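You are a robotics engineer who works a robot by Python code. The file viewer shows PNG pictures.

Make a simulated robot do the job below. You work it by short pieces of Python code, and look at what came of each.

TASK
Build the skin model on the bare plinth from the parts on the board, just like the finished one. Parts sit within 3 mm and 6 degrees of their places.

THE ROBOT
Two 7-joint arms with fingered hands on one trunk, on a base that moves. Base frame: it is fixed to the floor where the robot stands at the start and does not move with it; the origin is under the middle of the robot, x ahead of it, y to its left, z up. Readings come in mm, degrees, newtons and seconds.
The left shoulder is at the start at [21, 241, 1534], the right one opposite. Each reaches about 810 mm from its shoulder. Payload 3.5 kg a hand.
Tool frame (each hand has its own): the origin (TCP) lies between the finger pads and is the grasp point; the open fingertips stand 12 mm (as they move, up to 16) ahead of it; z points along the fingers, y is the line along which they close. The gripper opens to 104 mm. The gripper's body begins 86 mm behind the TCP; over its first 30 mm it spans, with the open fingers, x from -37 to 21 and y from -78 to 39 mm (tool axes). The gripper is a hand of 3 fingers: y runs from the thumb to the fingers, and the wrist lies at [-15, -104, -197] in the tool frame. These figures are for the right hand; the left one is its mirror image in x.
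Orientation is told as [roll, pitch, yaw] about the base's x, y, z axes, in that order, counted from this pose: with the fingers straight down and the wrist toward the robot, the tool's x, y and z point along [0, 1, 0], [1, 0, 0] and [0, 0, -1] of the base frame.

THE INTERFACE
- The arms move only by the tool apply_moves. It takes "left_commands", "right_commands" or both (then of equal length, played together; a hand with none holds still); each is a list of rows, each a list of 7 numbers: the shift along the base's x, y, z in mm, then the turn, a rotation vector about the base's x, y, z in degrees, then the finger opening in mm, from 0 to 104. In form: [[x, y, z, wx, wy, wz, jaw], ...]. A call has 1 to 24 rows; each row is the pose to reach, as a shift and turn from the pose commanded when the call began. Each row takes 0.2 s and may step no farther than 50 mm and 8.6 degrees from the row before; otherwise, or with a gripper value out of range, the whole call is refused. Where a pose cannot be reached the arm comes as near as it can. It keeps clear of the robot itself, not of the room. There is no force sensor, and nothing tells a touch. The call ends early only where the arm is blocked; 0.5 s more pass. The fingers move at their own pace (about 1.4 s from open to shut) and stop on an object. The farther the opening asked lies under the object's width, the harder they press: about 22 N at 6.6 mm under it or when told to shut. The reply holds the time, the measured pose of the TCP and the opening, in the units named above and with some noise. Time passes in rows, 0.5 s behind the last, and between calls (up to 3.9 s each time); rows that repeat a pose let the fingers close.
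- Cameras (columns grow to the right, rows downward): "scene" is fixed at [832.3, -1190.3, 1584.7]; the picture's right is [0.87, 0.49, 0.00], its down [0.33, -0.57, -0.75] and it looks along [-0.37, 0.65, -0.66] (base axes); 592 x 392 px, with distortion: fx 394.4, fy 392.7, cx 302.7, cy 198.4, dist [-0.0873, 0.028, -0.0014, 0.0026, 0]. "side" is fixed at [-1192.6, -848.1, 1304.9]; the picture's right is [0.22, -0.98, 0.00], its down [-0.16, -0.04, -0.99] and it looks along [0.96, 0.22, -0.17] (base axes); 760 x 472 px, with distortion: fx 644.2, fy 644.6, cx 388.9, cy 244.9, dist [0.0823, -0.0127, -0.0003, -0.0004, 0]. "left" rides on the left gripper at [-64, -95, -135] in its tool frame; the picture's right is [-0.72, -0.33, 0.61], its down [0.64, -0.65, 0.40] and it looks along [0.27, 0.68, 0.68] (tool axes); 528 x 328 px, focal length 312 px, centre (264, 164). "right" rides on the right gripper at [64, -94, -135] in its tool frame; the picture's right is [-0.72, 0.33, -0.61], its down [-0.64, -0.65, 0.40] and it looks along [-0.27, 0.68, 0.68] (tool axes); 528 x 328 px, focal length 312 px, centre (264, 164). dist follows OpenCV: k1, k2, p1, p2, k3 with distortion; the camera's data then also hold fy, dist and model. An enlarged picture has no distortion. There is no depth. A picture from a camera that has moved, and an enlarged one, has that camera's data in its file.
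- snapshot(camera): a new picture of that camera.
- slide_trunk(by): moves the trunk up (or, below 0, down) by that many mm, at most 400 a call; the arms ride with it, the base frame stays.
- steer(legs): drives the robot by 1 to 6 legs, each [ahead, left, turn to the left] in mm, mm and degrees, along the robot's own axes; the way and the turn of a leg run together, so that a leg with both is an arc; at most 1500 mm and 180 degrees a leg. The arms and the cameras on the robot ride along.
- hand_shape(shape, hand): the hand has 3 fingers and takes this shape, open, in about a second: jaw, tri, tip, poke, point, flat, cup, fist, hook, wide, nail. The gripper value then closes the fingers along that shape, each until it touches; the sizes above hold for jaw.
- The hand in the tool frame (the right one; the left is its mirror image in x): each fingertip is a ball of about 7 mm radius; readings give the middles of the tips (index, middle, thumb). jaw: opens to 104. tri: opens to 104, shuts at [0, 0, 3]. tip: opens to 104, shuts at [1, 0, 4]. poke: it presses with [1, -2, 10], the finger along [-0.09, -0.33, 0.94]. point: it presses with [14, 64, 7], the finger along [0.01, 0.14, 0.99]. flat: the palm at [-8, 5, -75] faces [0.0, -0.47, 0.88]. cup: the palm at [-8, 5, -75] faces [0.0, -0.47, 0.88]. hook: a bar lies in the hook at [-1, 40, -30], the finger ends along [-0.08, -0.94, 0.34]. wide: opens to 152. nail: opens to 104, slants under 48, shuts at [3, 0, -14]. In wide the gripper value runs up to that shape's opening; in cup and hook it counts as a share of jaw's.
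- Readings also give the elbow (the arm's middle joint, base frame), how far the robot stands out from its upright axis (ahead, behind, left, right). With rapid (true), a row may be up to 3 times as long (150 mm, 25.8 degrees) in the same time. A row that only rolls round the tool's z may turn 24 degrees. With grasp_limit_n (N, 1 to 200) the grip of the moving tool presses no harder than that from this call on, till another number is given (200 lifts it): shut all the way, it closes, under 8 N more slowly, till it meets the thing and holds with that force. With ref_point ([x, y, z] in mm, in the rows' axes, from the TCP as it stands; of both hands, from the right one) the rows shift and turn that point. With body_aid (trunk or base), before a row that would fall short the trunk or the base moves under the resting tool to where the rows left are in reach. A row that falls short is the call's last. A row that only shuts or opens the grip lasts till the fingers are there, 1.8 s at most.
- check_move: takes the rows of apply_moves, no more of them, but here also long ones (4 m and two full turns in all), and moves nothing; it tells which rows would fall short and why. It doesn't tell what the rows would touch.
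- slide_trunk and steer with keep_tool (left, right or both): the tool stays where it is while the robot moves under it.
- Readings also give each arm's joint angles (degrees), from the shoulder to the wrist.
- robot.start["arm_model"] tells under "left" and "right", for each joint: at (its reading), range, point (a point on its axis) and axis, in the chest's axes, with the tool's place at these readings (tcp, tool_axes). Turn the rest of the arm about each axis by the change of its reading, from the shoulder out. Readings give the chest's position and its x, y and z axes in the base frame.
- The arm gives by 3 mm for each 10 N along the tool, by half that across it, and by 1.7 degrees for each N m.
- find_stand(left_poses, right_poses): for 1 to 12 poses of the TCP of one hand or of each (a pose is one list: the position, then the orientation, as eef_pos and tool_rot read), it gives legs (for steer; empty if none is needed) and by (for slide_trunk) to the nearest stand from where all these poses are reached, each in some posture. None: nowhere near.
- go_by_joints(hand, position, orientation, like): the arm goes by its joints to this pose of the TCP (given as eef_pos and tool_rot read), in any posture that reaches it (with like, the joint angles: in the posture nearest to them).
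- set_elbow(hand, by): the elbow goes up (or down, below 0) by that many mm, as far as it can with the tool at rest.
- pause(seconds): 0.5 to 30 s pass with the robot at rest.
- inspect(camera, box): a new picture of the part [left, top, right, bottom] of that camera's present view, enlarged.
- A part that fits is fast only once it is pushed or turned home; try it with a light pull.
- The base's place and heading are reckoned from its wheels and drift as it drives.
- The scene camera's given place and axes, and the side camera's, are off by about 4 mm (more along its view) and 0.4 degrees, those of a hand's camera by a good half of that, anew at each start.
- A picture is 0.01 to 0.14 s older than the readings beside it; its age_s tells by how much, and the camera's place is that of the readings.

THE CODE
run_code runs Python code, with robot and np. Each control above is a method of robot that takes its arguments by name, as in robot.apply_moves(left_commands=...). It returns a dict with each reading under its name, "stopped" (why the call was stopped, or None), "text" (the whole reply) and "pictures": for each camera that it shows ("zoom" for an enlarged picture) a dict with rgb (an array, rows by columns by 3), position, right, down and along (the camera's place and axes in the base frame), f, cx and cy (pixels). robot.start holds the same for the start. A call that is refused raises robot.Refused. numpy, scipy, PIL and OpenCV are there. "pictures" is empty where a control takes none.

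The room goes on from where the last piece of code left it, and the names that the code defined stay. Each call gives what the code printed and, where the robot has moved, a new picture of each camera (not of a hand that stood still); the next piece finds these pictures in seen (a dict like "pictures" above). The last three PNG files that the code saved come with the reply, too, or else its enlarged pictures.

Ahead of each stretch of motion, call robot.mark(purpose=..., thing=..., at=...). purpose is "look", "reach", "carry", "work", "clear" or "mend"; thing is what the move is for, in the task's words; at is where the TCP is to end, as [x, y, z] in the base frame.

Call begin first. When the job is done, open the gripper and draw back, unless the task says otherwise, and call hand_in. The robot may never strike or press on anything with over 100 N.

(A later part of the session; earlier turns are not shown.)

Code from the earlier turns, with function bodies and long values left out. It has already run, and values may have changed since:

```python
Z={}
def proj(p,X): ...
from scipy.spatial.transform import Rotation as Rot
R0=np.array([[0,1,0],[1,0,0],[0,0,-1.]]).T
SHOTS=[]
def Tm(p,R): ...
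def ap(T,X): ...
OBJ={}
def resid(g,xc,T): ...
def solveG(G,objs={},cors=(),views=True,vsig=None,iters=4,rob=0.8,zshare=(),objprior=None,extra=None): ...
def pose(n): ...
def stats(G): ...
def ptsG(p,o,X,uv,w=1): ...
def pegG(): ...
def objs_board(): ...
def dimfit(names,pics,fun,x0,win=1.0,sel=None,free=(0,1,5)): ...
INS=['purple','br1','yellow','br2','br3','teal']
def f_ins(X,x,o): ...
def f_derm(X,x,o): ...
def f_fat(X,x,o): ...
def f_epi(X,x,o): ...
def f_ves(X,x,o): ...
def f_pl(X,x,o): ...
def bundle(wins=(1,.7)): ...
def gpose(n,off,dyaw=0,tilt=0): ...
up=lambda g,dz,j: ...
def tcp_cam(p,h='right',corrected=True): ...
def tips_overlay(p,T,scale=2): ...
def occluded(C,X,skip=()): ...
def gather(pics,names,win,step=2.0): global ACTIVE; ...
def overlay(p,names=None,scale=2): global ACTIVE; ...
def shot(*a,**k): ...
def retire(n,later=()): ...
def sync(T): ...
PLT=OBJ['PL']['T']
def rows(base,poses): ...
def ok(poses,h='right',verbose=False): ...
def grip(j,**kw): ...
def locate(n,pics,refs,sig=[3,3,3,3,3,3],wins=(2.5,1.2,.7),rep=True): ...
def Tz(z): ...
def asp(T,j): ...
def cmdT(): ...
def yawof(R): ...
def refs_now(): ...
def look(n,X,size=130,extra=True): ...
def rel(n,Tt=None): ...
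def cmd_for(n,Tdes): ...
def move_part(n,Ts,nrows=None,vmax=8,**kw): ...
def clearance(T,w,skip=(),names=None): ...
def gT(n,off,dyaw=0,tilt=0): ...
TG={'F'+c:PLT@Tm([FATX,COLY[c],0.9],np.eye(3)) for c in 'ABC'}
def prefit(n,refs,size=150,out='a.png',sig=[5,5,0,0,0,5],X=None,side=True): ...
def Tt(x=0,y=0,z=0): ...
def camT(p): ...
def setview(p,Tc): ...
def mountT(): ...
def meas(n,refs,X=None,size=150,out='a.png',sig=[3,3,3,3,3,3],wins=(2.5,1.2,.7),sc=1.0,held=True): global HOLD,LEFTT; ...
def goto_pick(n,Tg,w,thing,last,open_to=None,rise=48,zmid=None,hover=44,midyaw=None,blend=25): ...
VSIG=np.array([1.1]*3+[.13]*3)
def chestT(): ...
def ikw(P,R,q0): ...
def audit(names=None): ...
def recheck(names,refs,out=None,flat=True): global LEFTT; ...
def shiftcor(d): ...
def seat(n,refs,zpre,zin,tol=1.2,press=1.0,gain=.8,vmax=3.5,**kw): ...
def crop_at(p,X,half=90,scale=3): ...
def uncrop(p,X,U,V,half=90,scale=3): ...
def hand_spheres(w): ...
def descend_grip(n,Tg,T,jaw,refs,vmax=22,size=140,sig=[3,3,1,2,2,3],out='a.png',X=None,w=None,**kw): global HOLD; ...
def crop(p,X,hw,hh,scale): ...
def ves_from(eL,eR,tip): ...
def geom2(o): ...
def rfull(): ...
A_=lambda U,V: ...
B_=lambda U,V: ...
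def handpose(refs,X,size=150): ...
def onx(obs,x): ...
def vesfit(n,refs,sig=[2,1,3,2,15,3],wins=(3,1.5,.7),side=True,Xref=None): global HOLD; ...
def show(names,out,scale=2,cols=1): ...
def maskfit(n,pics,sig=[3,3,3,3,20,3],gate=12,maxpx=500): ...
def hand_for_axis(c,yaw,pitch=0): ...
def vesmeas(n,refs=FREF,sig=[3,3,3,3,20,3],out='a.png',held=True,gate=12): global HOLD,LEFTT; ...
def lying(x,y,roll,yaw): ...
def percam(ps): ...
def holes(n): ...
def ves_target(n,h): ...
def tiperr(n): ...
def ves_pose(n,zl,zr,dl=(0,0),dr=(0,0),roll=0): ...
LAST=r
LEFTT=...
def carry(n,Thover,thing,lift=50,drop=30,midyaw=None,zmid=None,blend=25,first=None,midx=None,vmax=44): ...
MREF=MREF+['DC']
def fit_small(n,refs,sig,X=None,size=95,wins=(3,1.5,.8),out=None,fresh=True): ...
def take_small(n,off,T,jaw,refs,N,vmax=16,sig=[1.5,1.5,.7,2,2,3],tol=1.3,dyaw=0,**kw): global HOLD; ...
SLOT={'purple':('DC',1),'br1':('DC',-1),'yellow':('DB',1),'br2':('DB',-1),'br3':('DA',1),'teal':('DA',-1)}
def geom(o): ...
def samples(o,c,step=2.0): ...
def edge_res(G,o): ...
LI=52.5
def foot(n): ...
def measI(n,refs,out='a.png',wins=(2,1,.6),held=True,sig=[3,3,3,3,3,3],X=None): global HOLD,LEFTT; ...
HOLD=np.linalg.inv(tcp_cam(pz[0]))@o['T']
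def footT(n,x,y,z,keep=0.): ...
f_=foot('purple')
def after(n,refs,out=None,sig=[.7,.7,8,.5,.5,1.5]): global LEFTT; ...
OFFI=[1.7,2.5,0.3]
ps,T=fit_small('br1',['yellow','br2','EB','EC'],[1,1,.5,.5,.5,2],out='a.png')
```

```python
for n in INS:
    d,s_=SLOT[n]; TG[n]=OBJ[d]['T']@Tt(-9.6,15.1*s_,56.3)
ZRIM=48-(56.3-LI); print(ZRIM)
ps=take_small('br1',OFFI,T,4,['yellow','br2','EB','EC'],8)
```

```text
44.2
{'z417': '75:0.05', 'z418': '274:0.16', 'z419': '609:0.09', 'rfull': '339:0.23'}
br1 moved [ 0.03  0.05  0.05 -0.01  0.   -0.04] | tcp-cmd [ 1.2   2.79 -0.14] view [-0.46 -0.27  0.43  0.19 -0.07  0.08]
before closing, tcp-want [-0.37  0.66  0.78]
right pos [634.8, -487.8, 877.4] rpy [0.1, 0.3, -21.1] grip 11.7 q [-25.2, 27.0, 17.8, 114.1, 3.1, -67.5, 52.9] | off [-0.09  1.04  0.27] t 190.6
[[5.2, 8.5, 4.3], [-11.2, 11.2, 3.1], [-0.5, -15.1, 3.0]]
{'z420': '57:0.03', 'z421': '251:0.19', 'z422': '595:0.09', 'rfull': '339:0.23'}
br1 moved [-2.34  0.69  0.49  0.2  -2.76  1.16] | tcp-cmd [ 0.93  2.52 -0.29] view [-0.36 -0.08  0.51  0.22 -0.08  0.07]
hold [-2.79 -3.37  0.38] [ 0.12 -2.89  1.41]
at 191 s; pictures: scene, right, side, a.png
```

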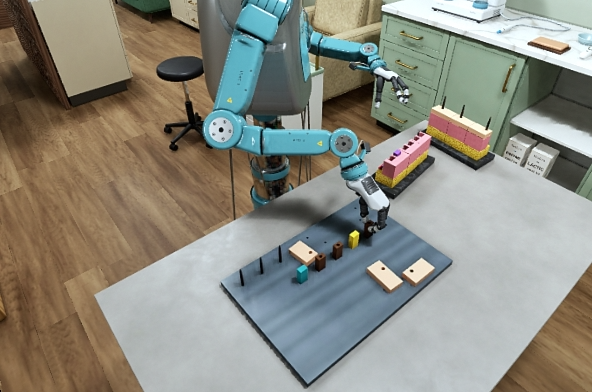

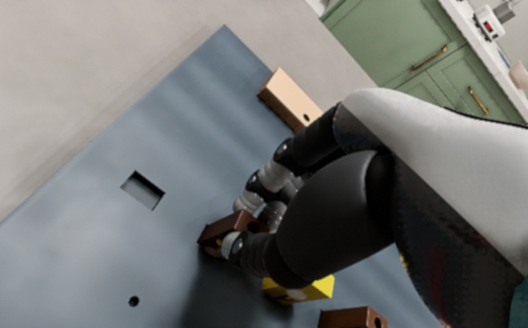

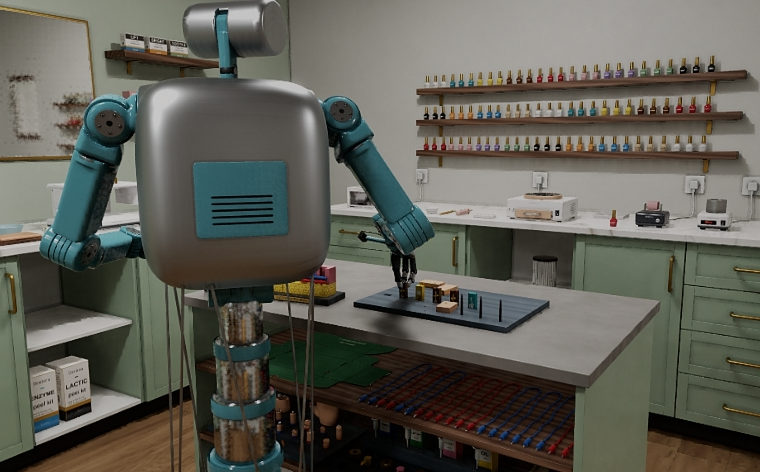

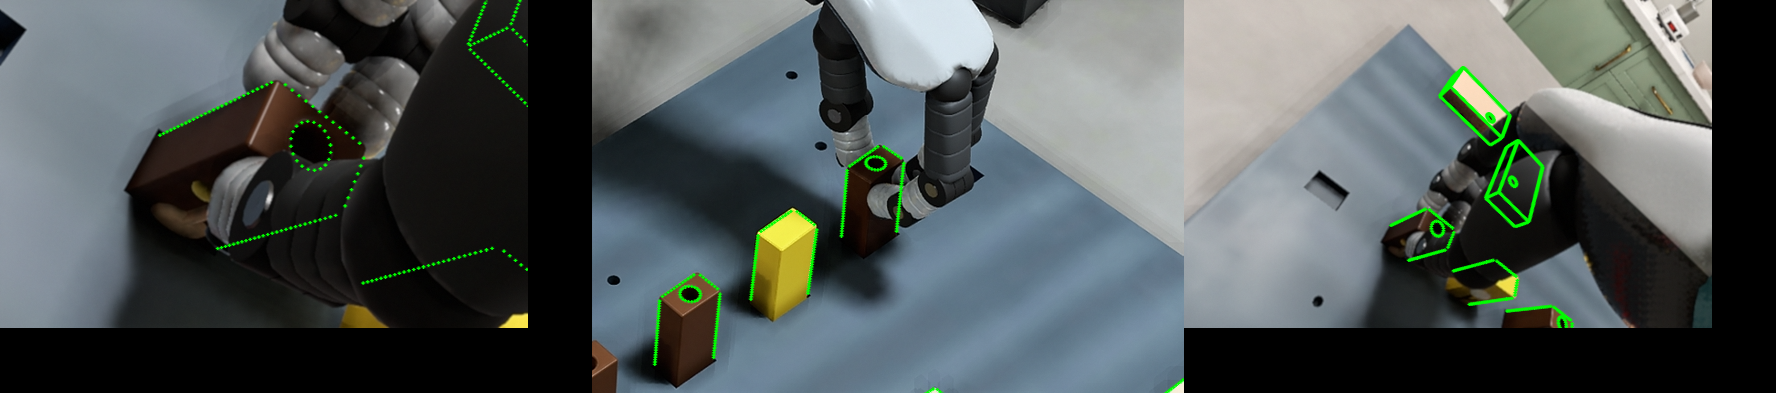

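```python
MREF=MREF+['purple']
r=carry('br1',TG['br1']@Tt(0,0,ZRIM+7),'brown hair follicle insert',lift=60,drop=10,first=[3,9,20],midx=630)
ps=measI('br1',MREF,wins=(3.5,2,1,.6))
```

```text
right pos [600.6, -252.4, 982.2] rpy [-0.3, 2.7, -14.4] grip 11.0 q [6.5, 18.7, -17.9, 127.6, -12.5, -109.5, 58.7] | off [-1.02  2.41  1.74] t 193.4
{'z423': '102:0.04', 'z424': '135:0.34', 'z425': '128:0.04', 'z427': '87:0.05'}
slip in hand [ 0.25 -0.01 -0.58] [0.45 1.5  0.3 ] tcp-cmd [-0.24  4.65  1.44]
rel [-1.79  2.04 51.74  0.29  1.11  0.26] foot [-2.81  2.31 51.75]
at 193 s; pictures: scene, right, side, a.png
```

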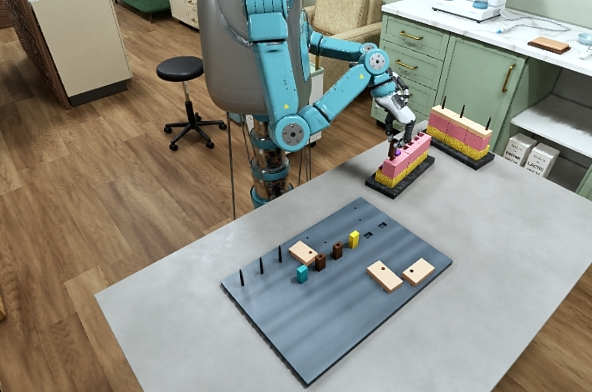

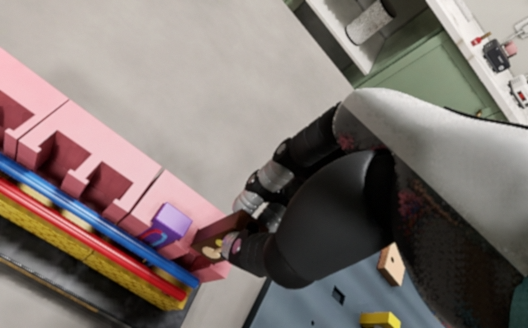

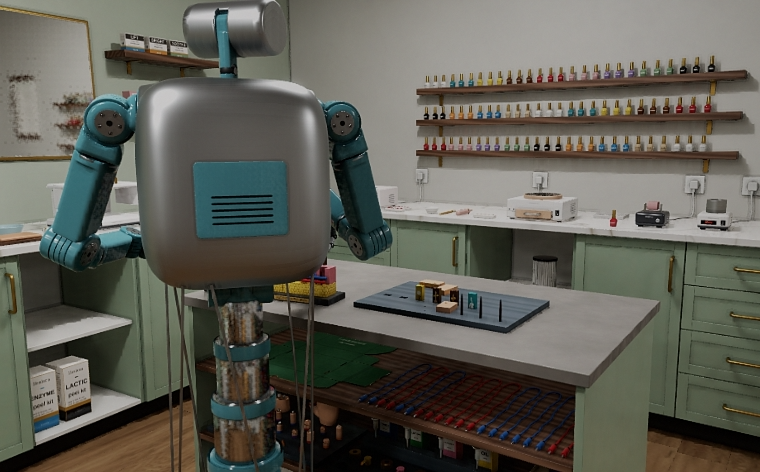

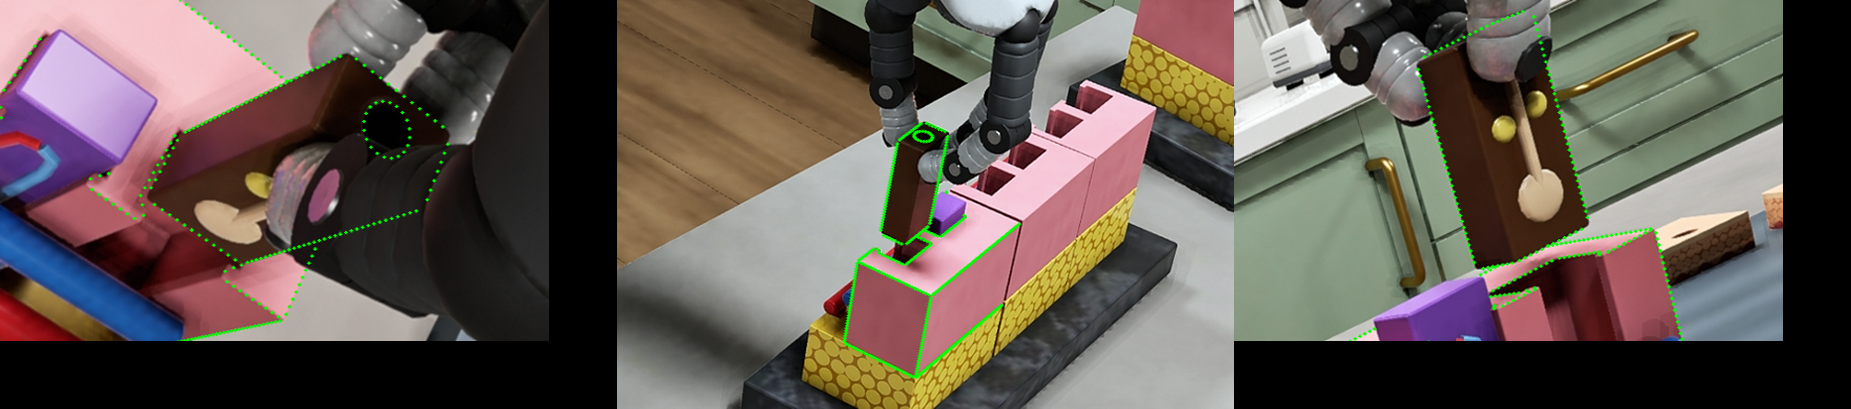

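```python
def put_ins(n,refs,tol=.45,zrel=7.3):
    for k in range(4):
        f_=foot(n); e=rel(n)
        if k and np.abs(f_[:2]).max()<tol and abs(e[5])<1.6: break
        g=.8 if k==0 else .7
        move_part(n,[footT(n,f_[0]*(1-g),f_[1]*(1-g),ZRIM+(2.2 if k==0 else 1.5),.15 if k==0 else .5)],nrows=2 if k==0 else 1,quiet=True); measI(n,refs)
    else: print('NOT LINED UP'); return
    move_part(n,[footT(n,f_[0]*.6,f_[1]*.6,ZRIM-5,1)],nrows=2,quiet=True); H0=HOLD.copy(); measI(n,refs)
    if foot(n)[2]>ZRIM-2.5 or np.abs(rel(n)[3:5]).max()>2: print('NOT IN'); return
    f_=foot(n); move_part(n,[footT(n,f_[0]*.5,f_[1]*.5,zrel+HOLD[2,3]*-1,.5)],vmax=9)
    return measI(n,refs,sig=[1,1,3,.5,.5,1])
ps=put_ins('br1',MREF)
```

```text
{'z428': '117:0.04', 'z429': '137:0.13', 'z430': '125:0.06', 'z432': '100:0.04'}
slip in hand [ 0.12 -0.07 -0.27] [ 0.02  0.09 -0.2 ] tcp-cmd [0.71 3.84 1.72]
rel [ 0.83 -0.24 46.45  0.45  0.49  0.09] foot [ 0.38  0.16 46.45]
{'z433': '87:0.06', 'z434': '96:0.14', 'z435': '105:0.05', 'z437': '100:0.05'}
slip in hand [ 0.1   0.   -0.03] [ 0.04  0.14 -0.09] tcp-cmd [0.92 3.64 1.22]
rel [ 1.02 -0.45 38.67  0.42  0.68 -0.04] foot [ 0.4  -0.07 38.67]
right pos [601.8, -255.2, 936.5] rpy [-0.4, 1.6, -14.3] grip 11.0 q [2.3, 19.5, -19.4, 122.0, -14.5, -100.2, 62.7] | off [-0.27  1.12  1.14] t 196.5
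{'z438': '72:0.11', 'z439': '47:0.12', 'z440': '34:0.13', 'z442': '75:0.10'}
slip in hand [0.04 0.47 0.36] [-0.3   0.01  0.29] tcp-cmd [0.88 3.64 1.27]
rel [ 0.53  0.22  6.47 -0.12  0.2   0.28] foot [0.34 0.11 6.47]
at 197 s; pictures: scene, right, side, a.png
```

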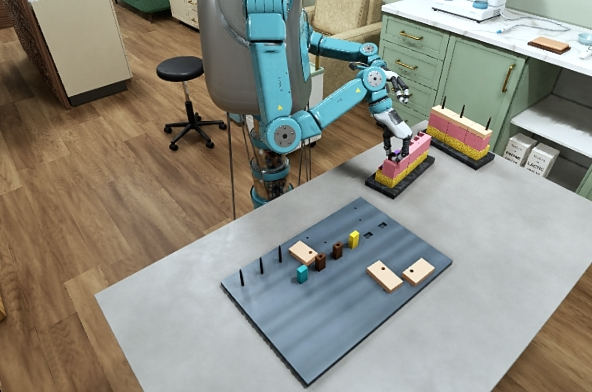

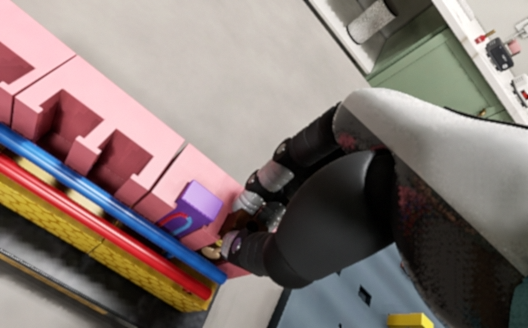

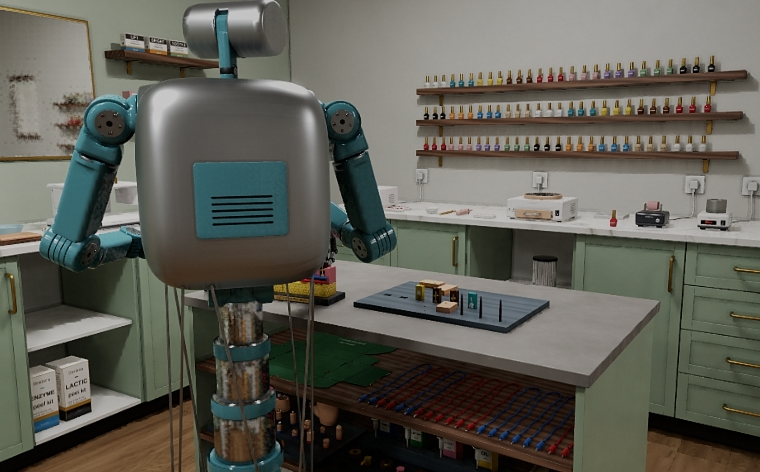

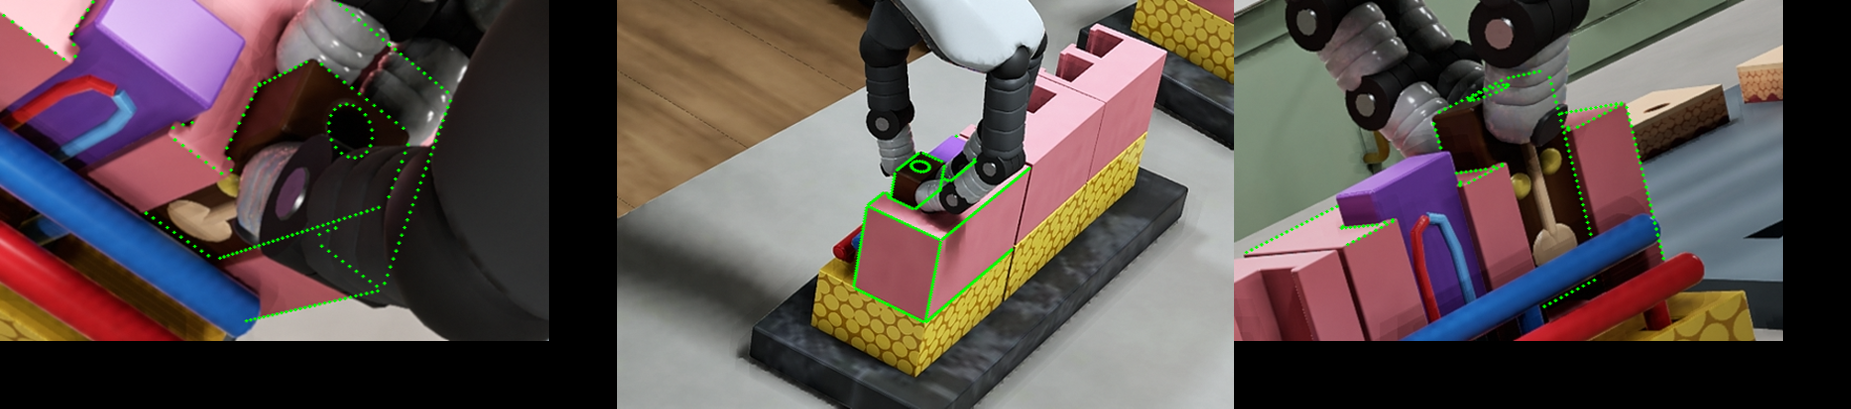

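```python
OFFI=[0.4,2.5,0.6]
r=goto_pick('yellow',gT('yellow',OFFI),30,'yellow insert','brown hair follicle insert',open_to=26,rise=32,hover=28,zmid=958)
after('br1',MREF,'b.png'); MREF=MREF+['br1']
ps,T=fit_small('yellow',['br2','br3','EB','EC','EA'],[1,1,.5,.5,.5,2],out='a.png')
```

```text
right pos [615.5, -538.9, 903.8] rpy [0.2, 0.2, -20.1] grip 28.4 q [-38.5, 33.3, 26.7, 118.8, 12.8, -63.0, 54.2] | off [-0.27 -0.01 -0.28] t 200.5
{'z443': '65:0.14', 'z444': '74:0.10'}
placed br1 [ 0.23  0.34  0.03  0.06 -0.06 -0.11]
{'z446': '62:0.08', 'z447': '488:0.15', 'z448': '890:0.08', 'rfull': '453:0.29'}
yellow moved [-0.16  0.08  0.55  0.18  0.17 -0.32] | tcp-cmd [-0.18  1.68 -0.84] view [-0.7  -0.95 -1.38  0.12 -0.07  0.11]
at 201 s; pictures: scene, right, side, b.png, a.png
```

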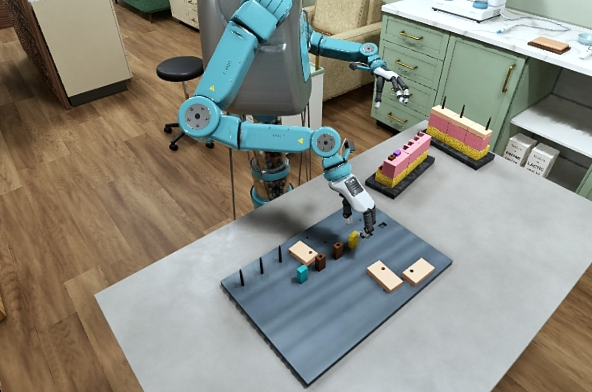

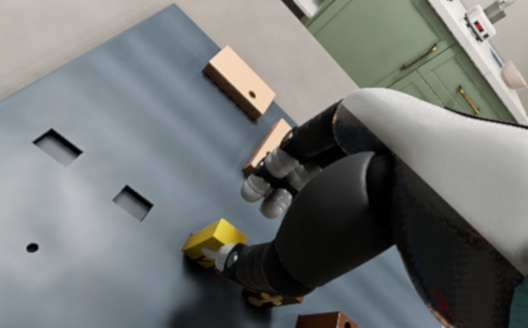

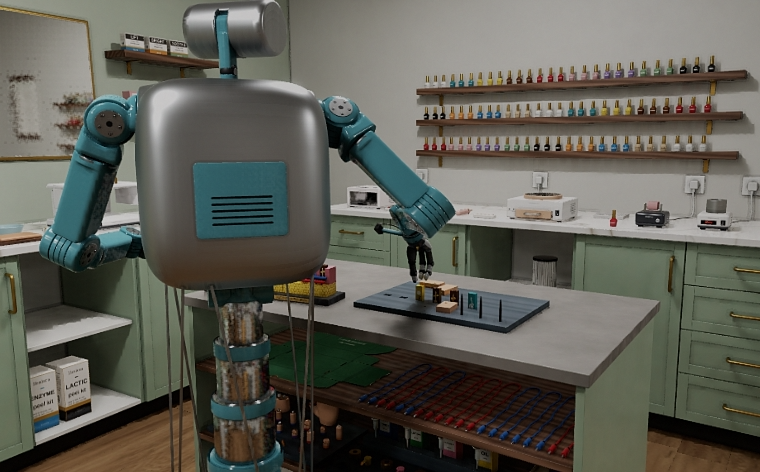

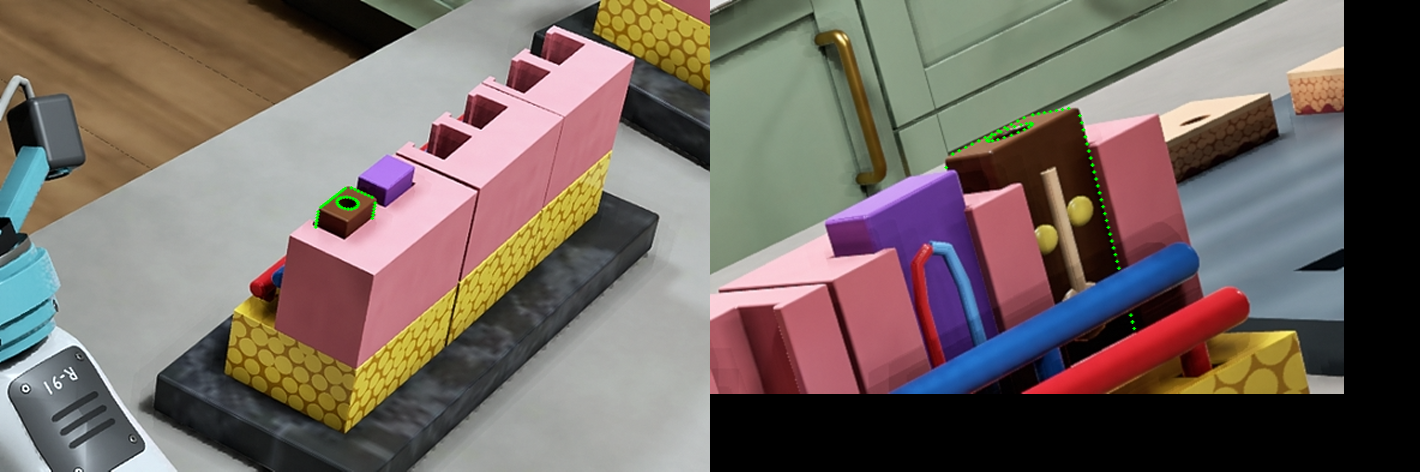

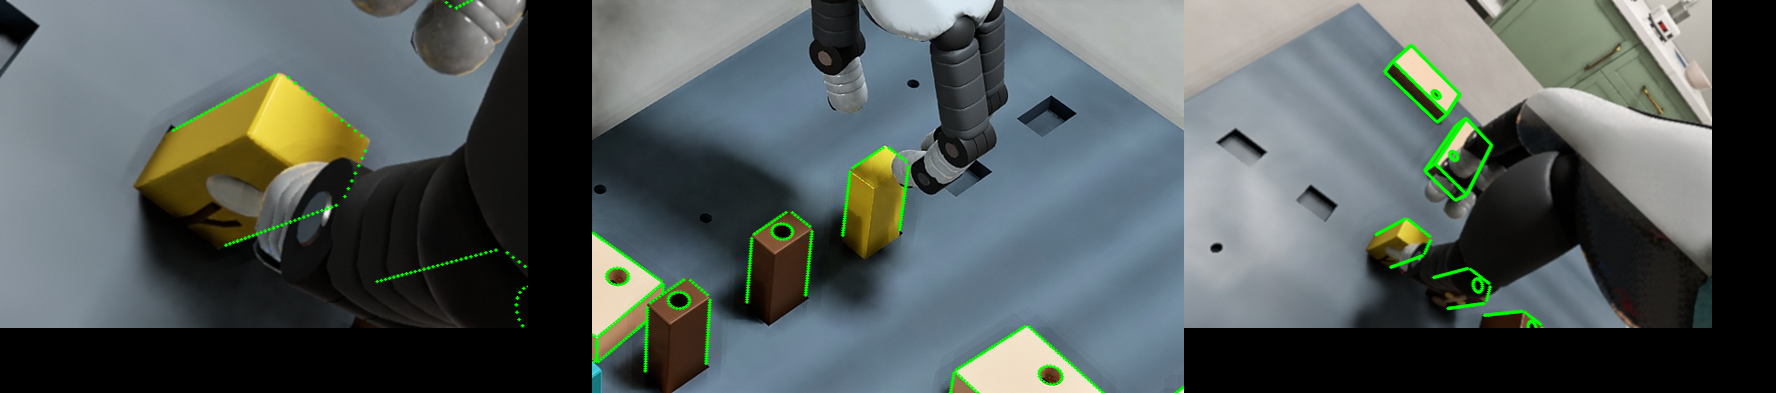

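```python
ps=take_small('yellow',OFFI,T,4,['br2','br3','EB','EC','EA'],8)
Xm=ap(OBJ['MPL']['T'],[0,0,60]); cand=[]
for p in SHOTS:
    if p['cam']=='left':
        uv=proj(p,Xm); H,W=p['rgb'].shape[:2]
        if 0<uv[0]<W and 0<uv[1]<H and (Xm-p['position'])@p['along']>0: cand.append(p)
print([(p['name'],round(p['f']),np.round(p['position'])) for p in cand])
if cand: show([np.asarray(p['rgb']) for p in cand[:6]],'m.png',1,3)
```

```text
{'z449': '58:0.07', 'z450': '484:0.11', 'z451': '800:0.15', 'rfull': '499:0.26'}
yellow moved [ 0.03 -0.15 -0.02 -0.   -0.02 -0.  ] | tcp-cmd [0.73 1.71 0.21] view [ 0.61 -0.08  0.17  0.12 -0.19  0.02]
before closing, tcp-want [0.9  0.03 1.06]
right pos [615.5, -540.6, 876.5] rpy [-0.1, -0.3, -20.6] grip 11.6 q [-36.8, 32.2, 23.3, 114.2, 9.0, -59.2, 55.6] | off [ 0.43 -0.08 -0.14] t 203.2
[[6.0, 9.7, 3.5], [-10.8, 11.6, 2.7], [-0.5, -13.8, 3.6]]
{'z452': '54:0.10', 'z453': '478:0.16', 'z454': '818:0.10', 'rfull': '518:0.27'}
yellow moved [-1.25  0.21  0.83  0.   -1.28  1.66] | tcp-cmd [0.67 1.46 0.07] view [ 0.19  0.86  0.54  0.11 -0.14  0.04]
hold [-2.68 -1.76 -0.14] [ 0.18 -0.82  1.74]
[('c4', 650, array([ 324.,   93., 1253.]))]
at 203 s; pictures: scene, right, side, a.png, m.png
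```

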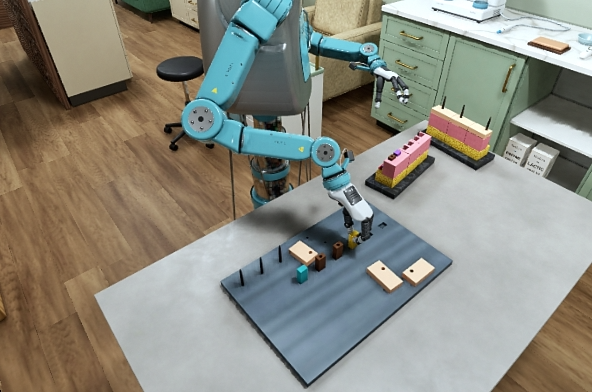

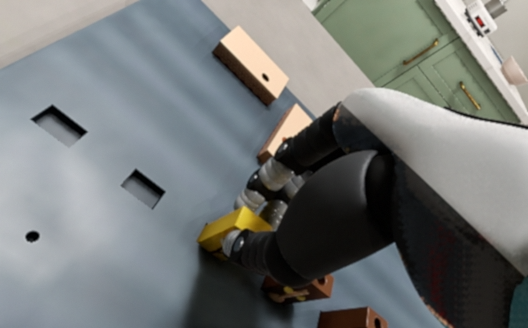

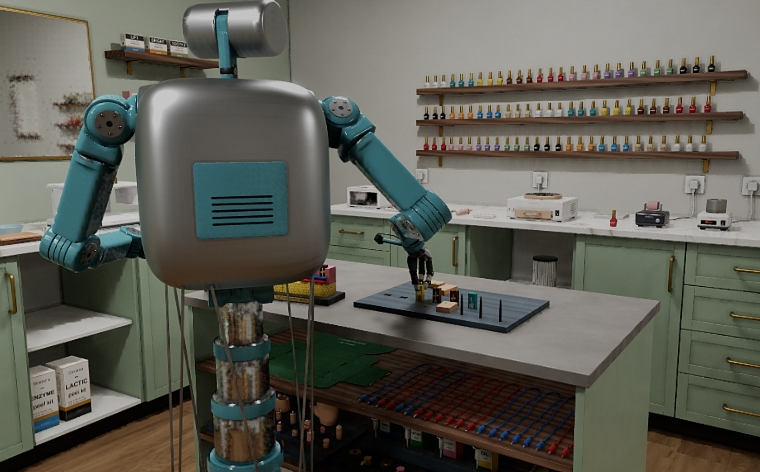

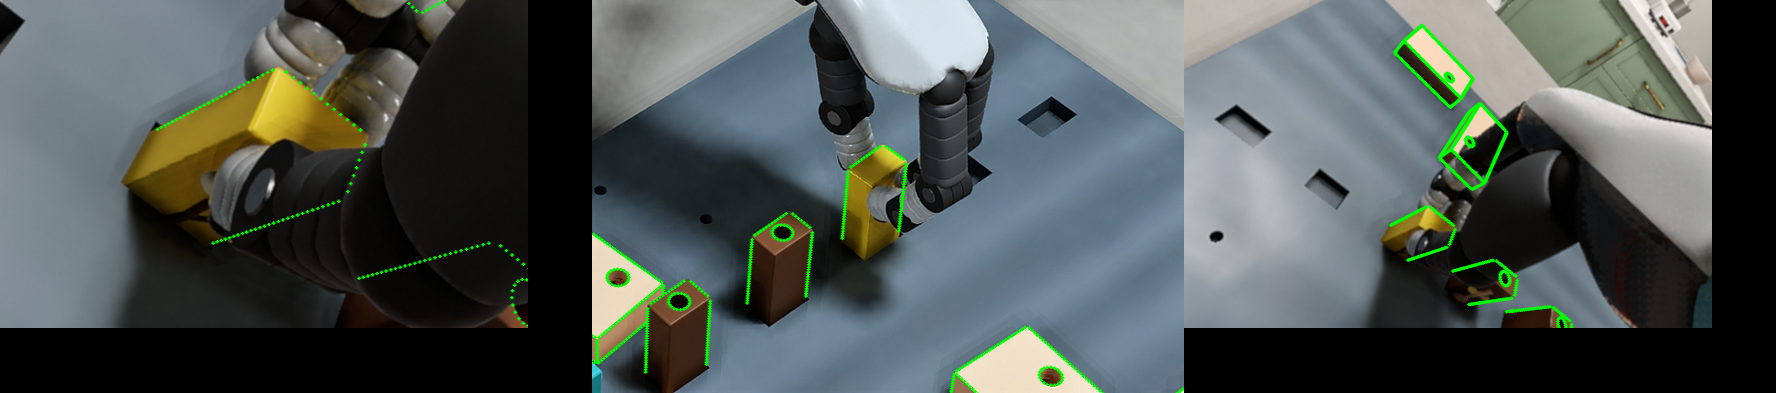

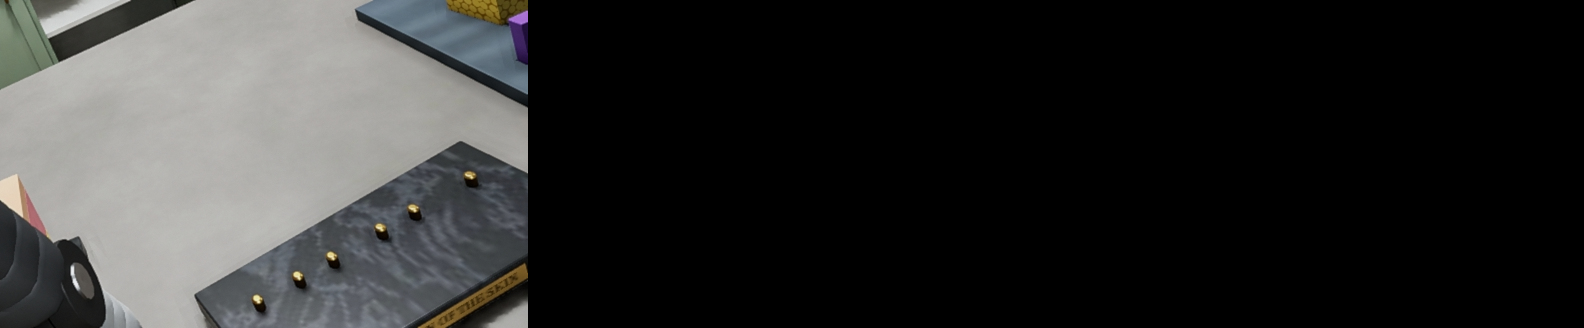

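```python
cand=[]
for k,p in Z.items():
    try:
        uv=proj(p,Xm); H,W=p['rgb'].shape[:2]
        pl_=ap(np.linalg.inv(OBJ['MPL']['T']),p['position'])
        if -100<uv[0]<W+100 and -100<uv[1]<H+100 and (Xm-p['position'])@p['along']>0 and pl_[0]<-40: cand.append((k,p))
    except Exception as e: pass
print([(k,round(p['f']),np.round(p['position'])) for k,p in cand][:30])
if cand: show([np.asarray(p['rgb']) for k,p in cand[:6]],'m.png',1,3)
```

```text
[('look1', 867, array([ 464.,  464., 1362.])), ('look2', 1871, array([ 464.,  464., 1362.])), ('look3', 1871, array([ 464.,  464., 1362.])), ('look4', 1645, array([ 464.,  464., 1362.]))]
at 203 s; pictures: m.png
```

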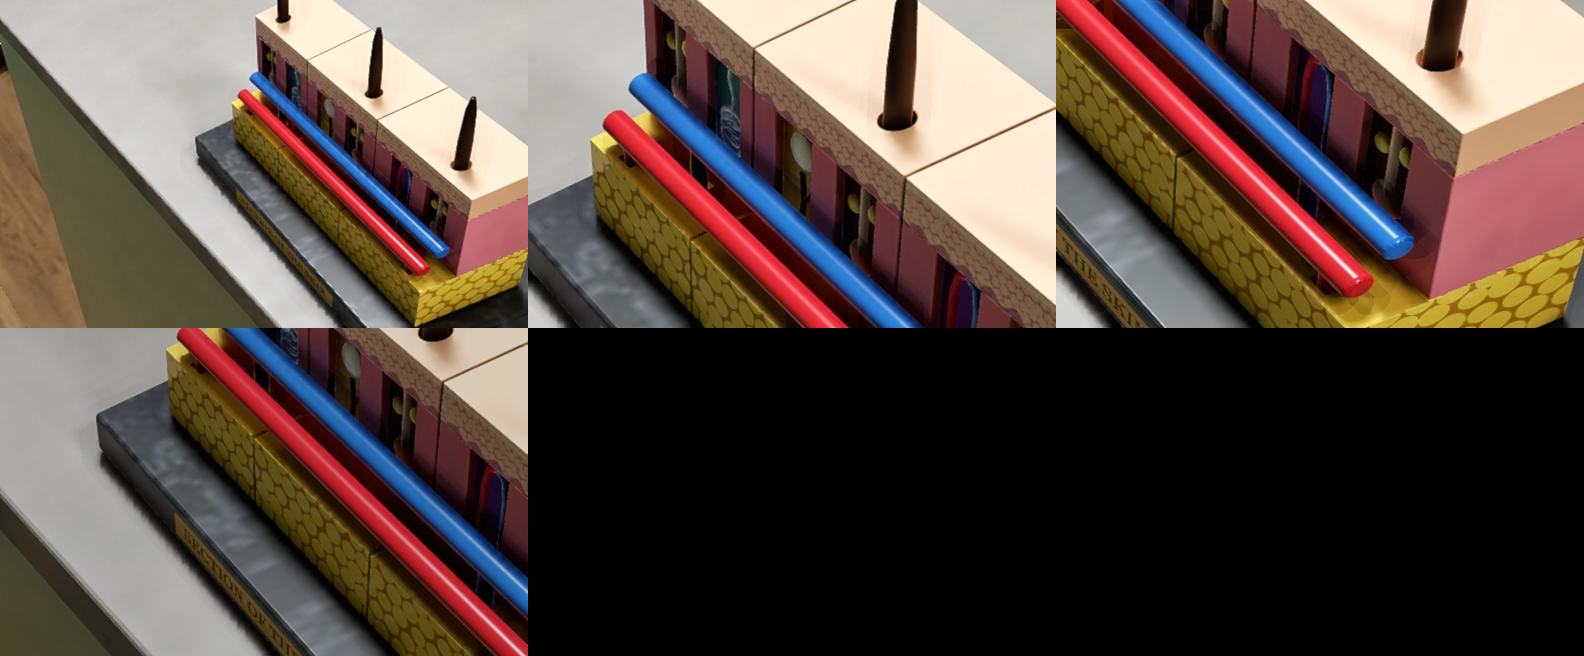

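```python
r=carry('yellow',TG['yellow']@Tt(.8,-.8,ZRIM+7),'yellow insert',lift=60,drop=16,first=[3,9,20],midx=630)
ps=measI('yellow',MREF,wins=(3.5,2,1,.6))
```

```text
right pos [623.9, -151.7, 982.0] rpy [0.0, 0.9, -13.4] grip 10.9 q [23.3, 12.7, -32.5, 109.9, -14.0, -109.9, 67.6] | off [ 0.53 -0.14  1.74] t 206.7
{'z455': '91:0.04', 'z456': '132:0.17', 'z457': '130:0.07', 'z459': '92:0.07'}
slip in hand [ 0.14  0.19 -0.25] [0.65 1.28 2.49] tcp-cmd [1.53 2.07 1.15]
rel [ 1.21 -0.69 51.78  0.95  1.1   2.7 ] foot [ 0.16  0.14 51.79]
at 207 s; pictures: scene, right, side, a.png
```

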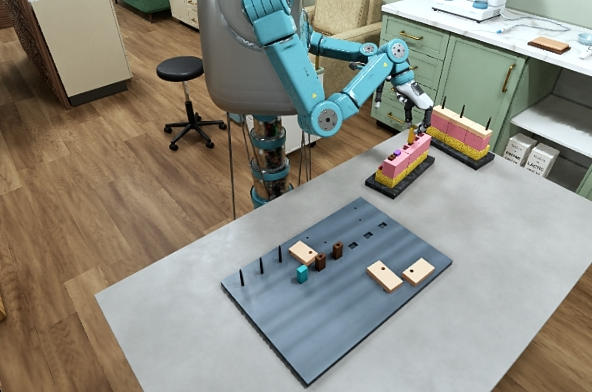

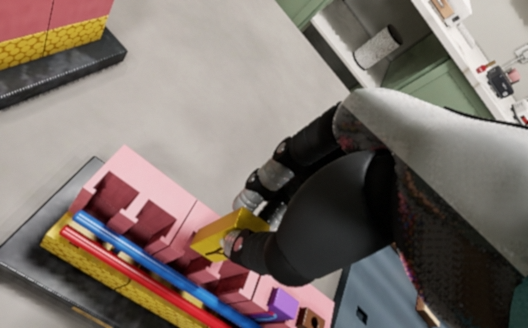

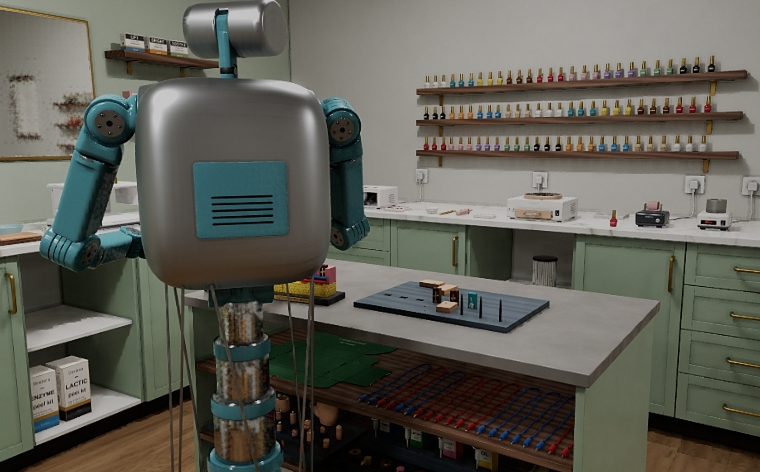

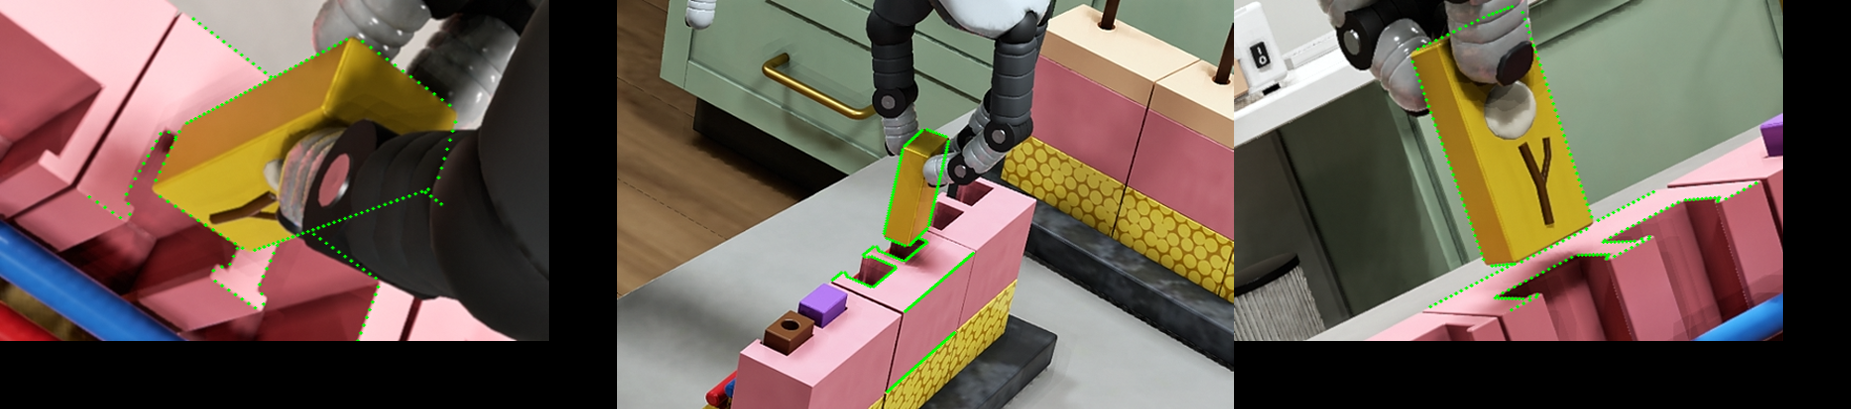

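```python
ps=put_ins('yellow',MREF)
```

```text
{'z460': '72:0.04', 'z461': '136:0.20', 'z462': '117:0.06', 'z464': '72:0.07'}
slip in hand [-0.14  0.25 -0.01] [-1.16 -0.46 -1.47] tcp-cmd [1.85 2.52 1.56]
rel [ 0.19  0.69 46.82 -1.17 -0.17 -1.1 ] foot [ 0.33 -0.39 46.83]
{'z465': '60:0.04', 'z466': '99:0.23', 'z467': '101:0.04', 'z469': '60:0.09'}
slip in hand [-0.15  0.06  0.08] [ 0.15 -0.67  0.01] tcp-cmd [0.92 2.12 0.69]
rel [-0.92  0.31 38.4  -1.03 -0.81 -1.08] foot [-0.2  -0.64 38.42]
right pos [622.5, -150.4, 935.4] rpy [-0.2, 0.2, -15.3] grip 11.2 q [20.0, 11.8, -34.1, 103.6, -17.2, -103.0, 72.3] | off [-0.32  0.33 -0.71] t 209.4
{'z470': '45:0.06', 'z471': '46:0.18', 'z472': '28:0.09', 'z474': '49:0.06'}
slip in hand [ 0.16 -0.28  0.14] [-0.02  0.4   1.03] tcp-cmd [0.76 2.97 0.21]
rel [-0.62  0.68  6.88 -0.46 -0.47  0.38] foot [-0.19  0.26  6.89]
at 209 s; pictures: scene, right, side, a.png
```

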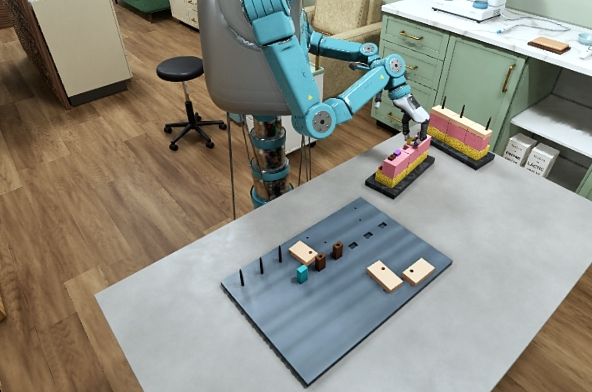

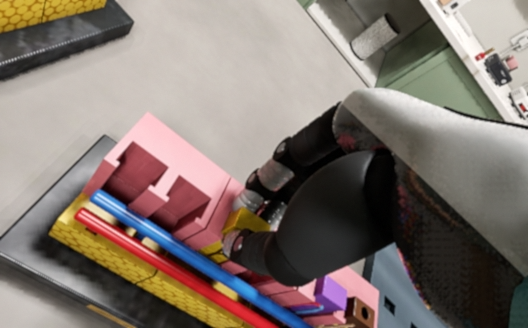

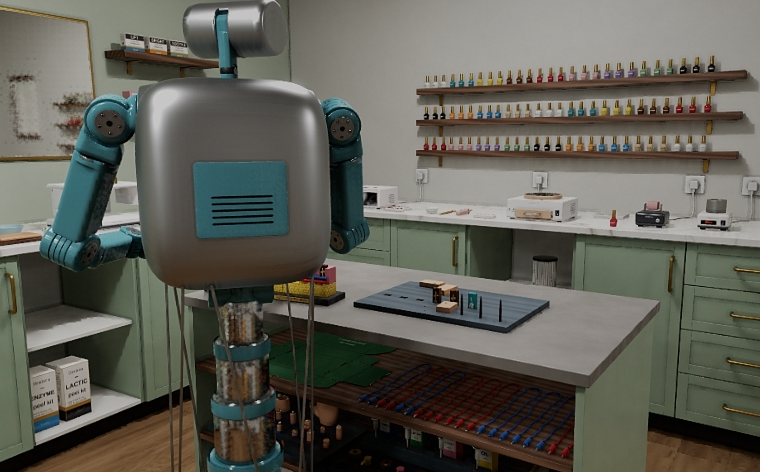

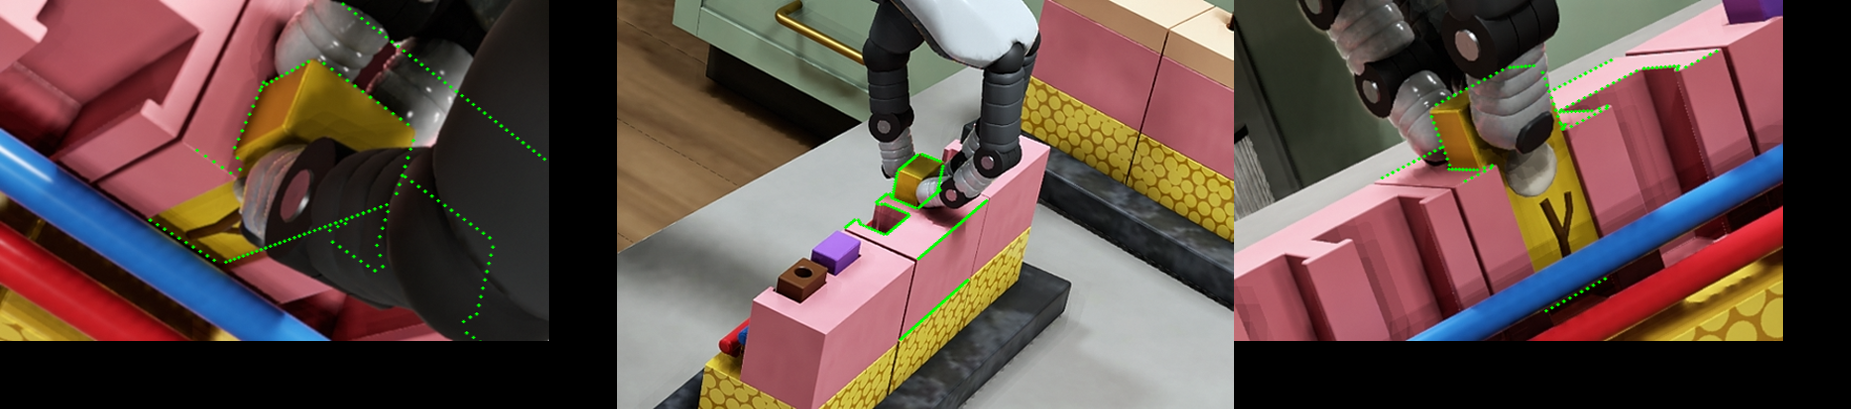

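```python
r=goto_pick('br2',gT('br2',OFFI),30,'second brown follicle insert','yellow insert',open_to=26,rise=32,hover=28,zmid=962)
after('yellow',MREF,'b.png'); MREF=MREF+['yellow']
ps,T=fit_small('br2',['br3','teal','EB','EC','EA'],[1,1,.5,.5,.5,2],out='a.png')
```

```text
right pos [595.8, -589.7, 903.8] rpy [0.2, 0.1, -19.1] grip 28.7 q [-51.7, 37.7, 32.9, 116.6, 18.5, -51.8, 56.9] | off [-0.27  1.84 -0.43] t 213.9
{'z475': '46:0.07', 'z476': '38:0.02'}
placed yellow [-0.05 -0.11 -0.05  0.02  0.06  0.33]
{'z478': '66:0.03', 'z479': '681:0.16', 'z480': '863:0.11', 'rfull': '585:0.26'}
br2 moved [ 0.14 -0.05  0.36  0.1  -0.02 -1.19] | tcp-cmd [ 0.95  3.29 -0.5 ] view [ 0.23 -0.57 -0.52  0.07 -0.2   0.11]
at 214 s; pictures: scene, right, side, b.png, a.png
```

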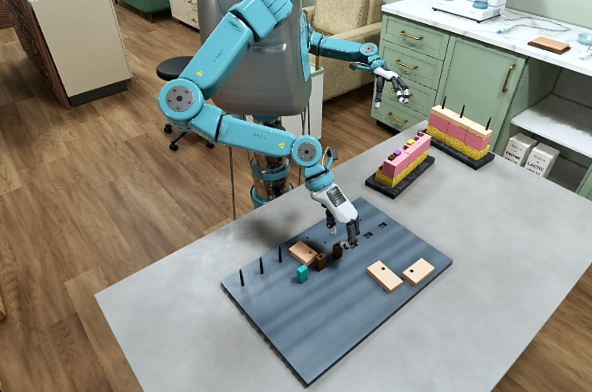

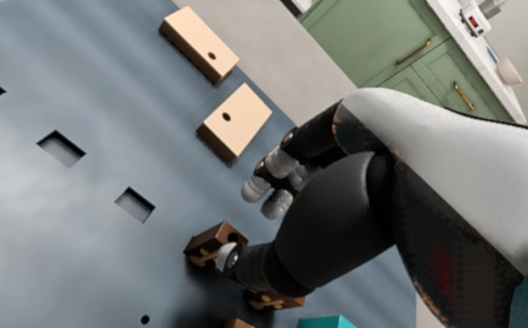

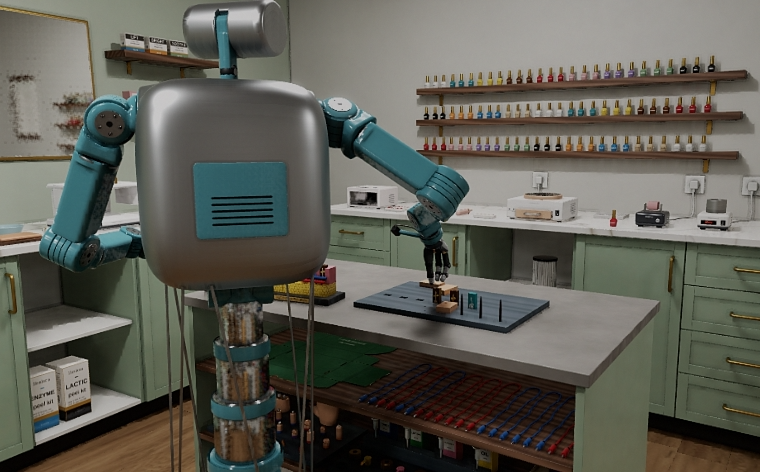

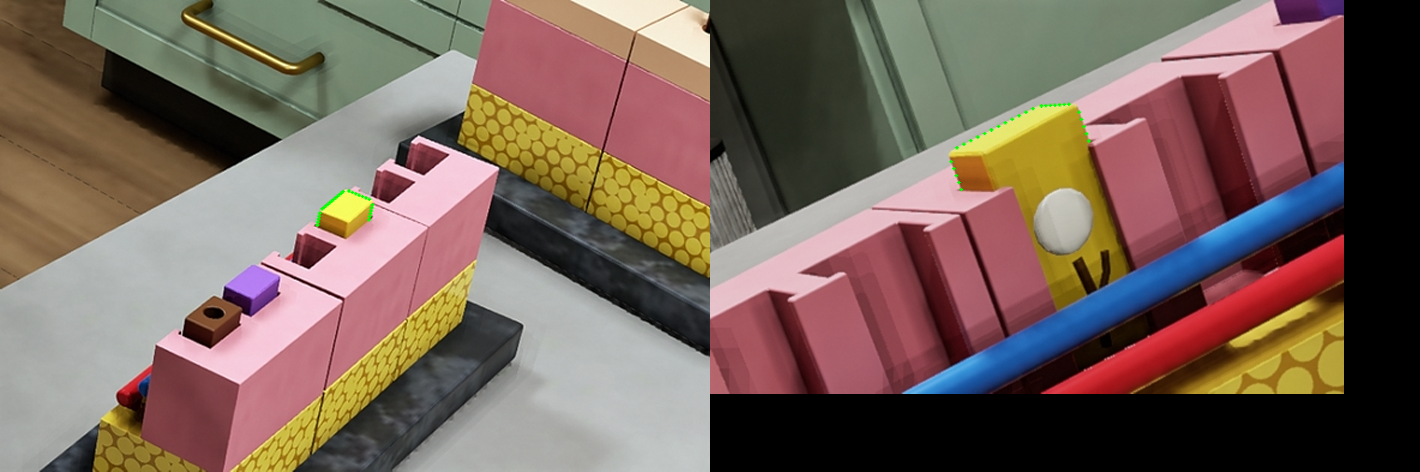

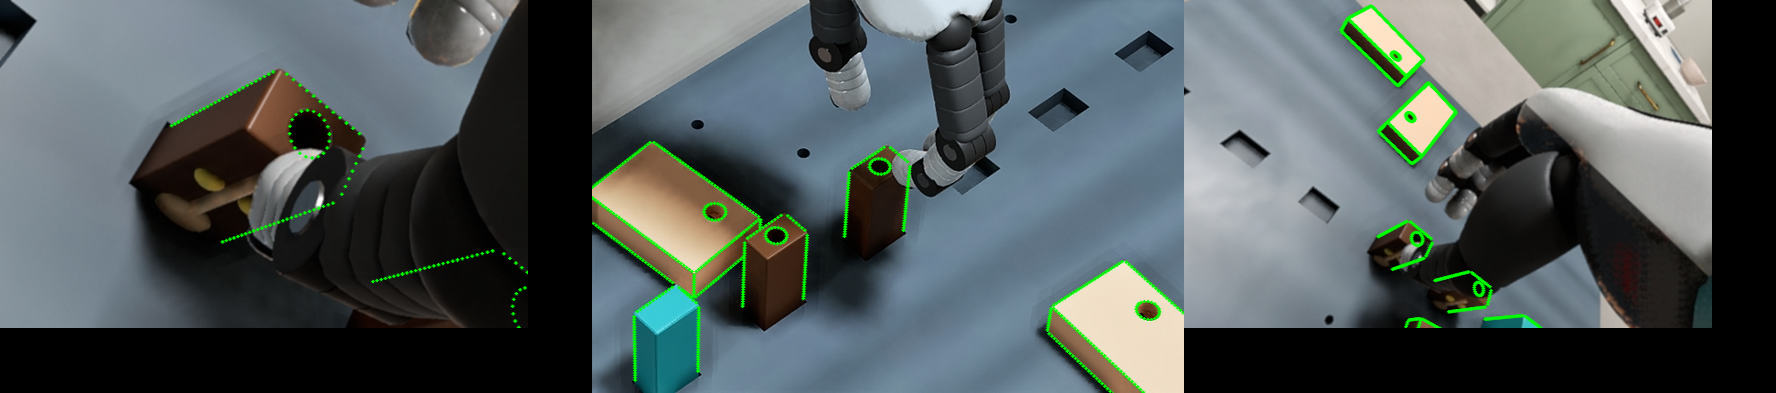

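```python
def good_hold():
    e=Rot.from_matrix(R0@HOLD[:3,:3]).as_euler('xyz',degrees=True)
    return abs(HOLD[0,3]+2.7)<1.8 and abs(HOLD[1,3]+1.5)<3 and abs(HOLD[2,3])<1.8 and np.abs(e).max()<4 and 9<LAST['right_gripper']<14
print([k for k in LAST if 'right' in k])
ps=take_small('br2',OFFI,T,4,['br3','teal','EB','EC','EA'],8)
```

```text
['right_eef_pos', 'right_tool_rot', 'right_grip_width', 'right_shape', 'right_fingertips', 'right_joint angles', 'right_elbow', "right joints allow a turn about the tool's z of"]
{'z481': '81:0.02', 'z482': '677:0.12', 'z483': '704:0.10', 'rfull': '562:0.25'}
br2 moved [-0.13 -0.02  0.05 -0.    0.   -0.05] | tcp-cmd [ 0.32  1.79 -0.67] view [-0.28 -0.18  0.91  0.02 -0.18  0.24]
before closing, tcp-want [-0.71 -1.47 -0.14]
right pos [596.2, -592.4, 876.1] rpy [-0.5, -0.1, -20.7] grip 10.4 q [-47.6, 35.8, 28.9, 112.0, 14.2, -50.5, 57.5] | off [ 0.41  1.3  -1.13] t 216.5
[[5.6, 10.8, 3.1], [-10.8, 13.2, 4.2], [0.5, -13.8, 3.2]]
{'z484': '59:0.03', 'z485': '655:0.15', 'z486': '690:0.11', 'rfull': '559:0.26'}
br2 moved [-1.07  0.54  0.29  0.07 -1.32  2.06] | tcp-cmd [ 0.12  1.92 -0.89] view [-0.15 -0.19 -0.47  0.02 -0.24  0.16]
hold [-2.17 -1.44  0.03] [ 0.4  -1.29  2.05]
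at 217 s; pictures: scene, right, side, a.png
```

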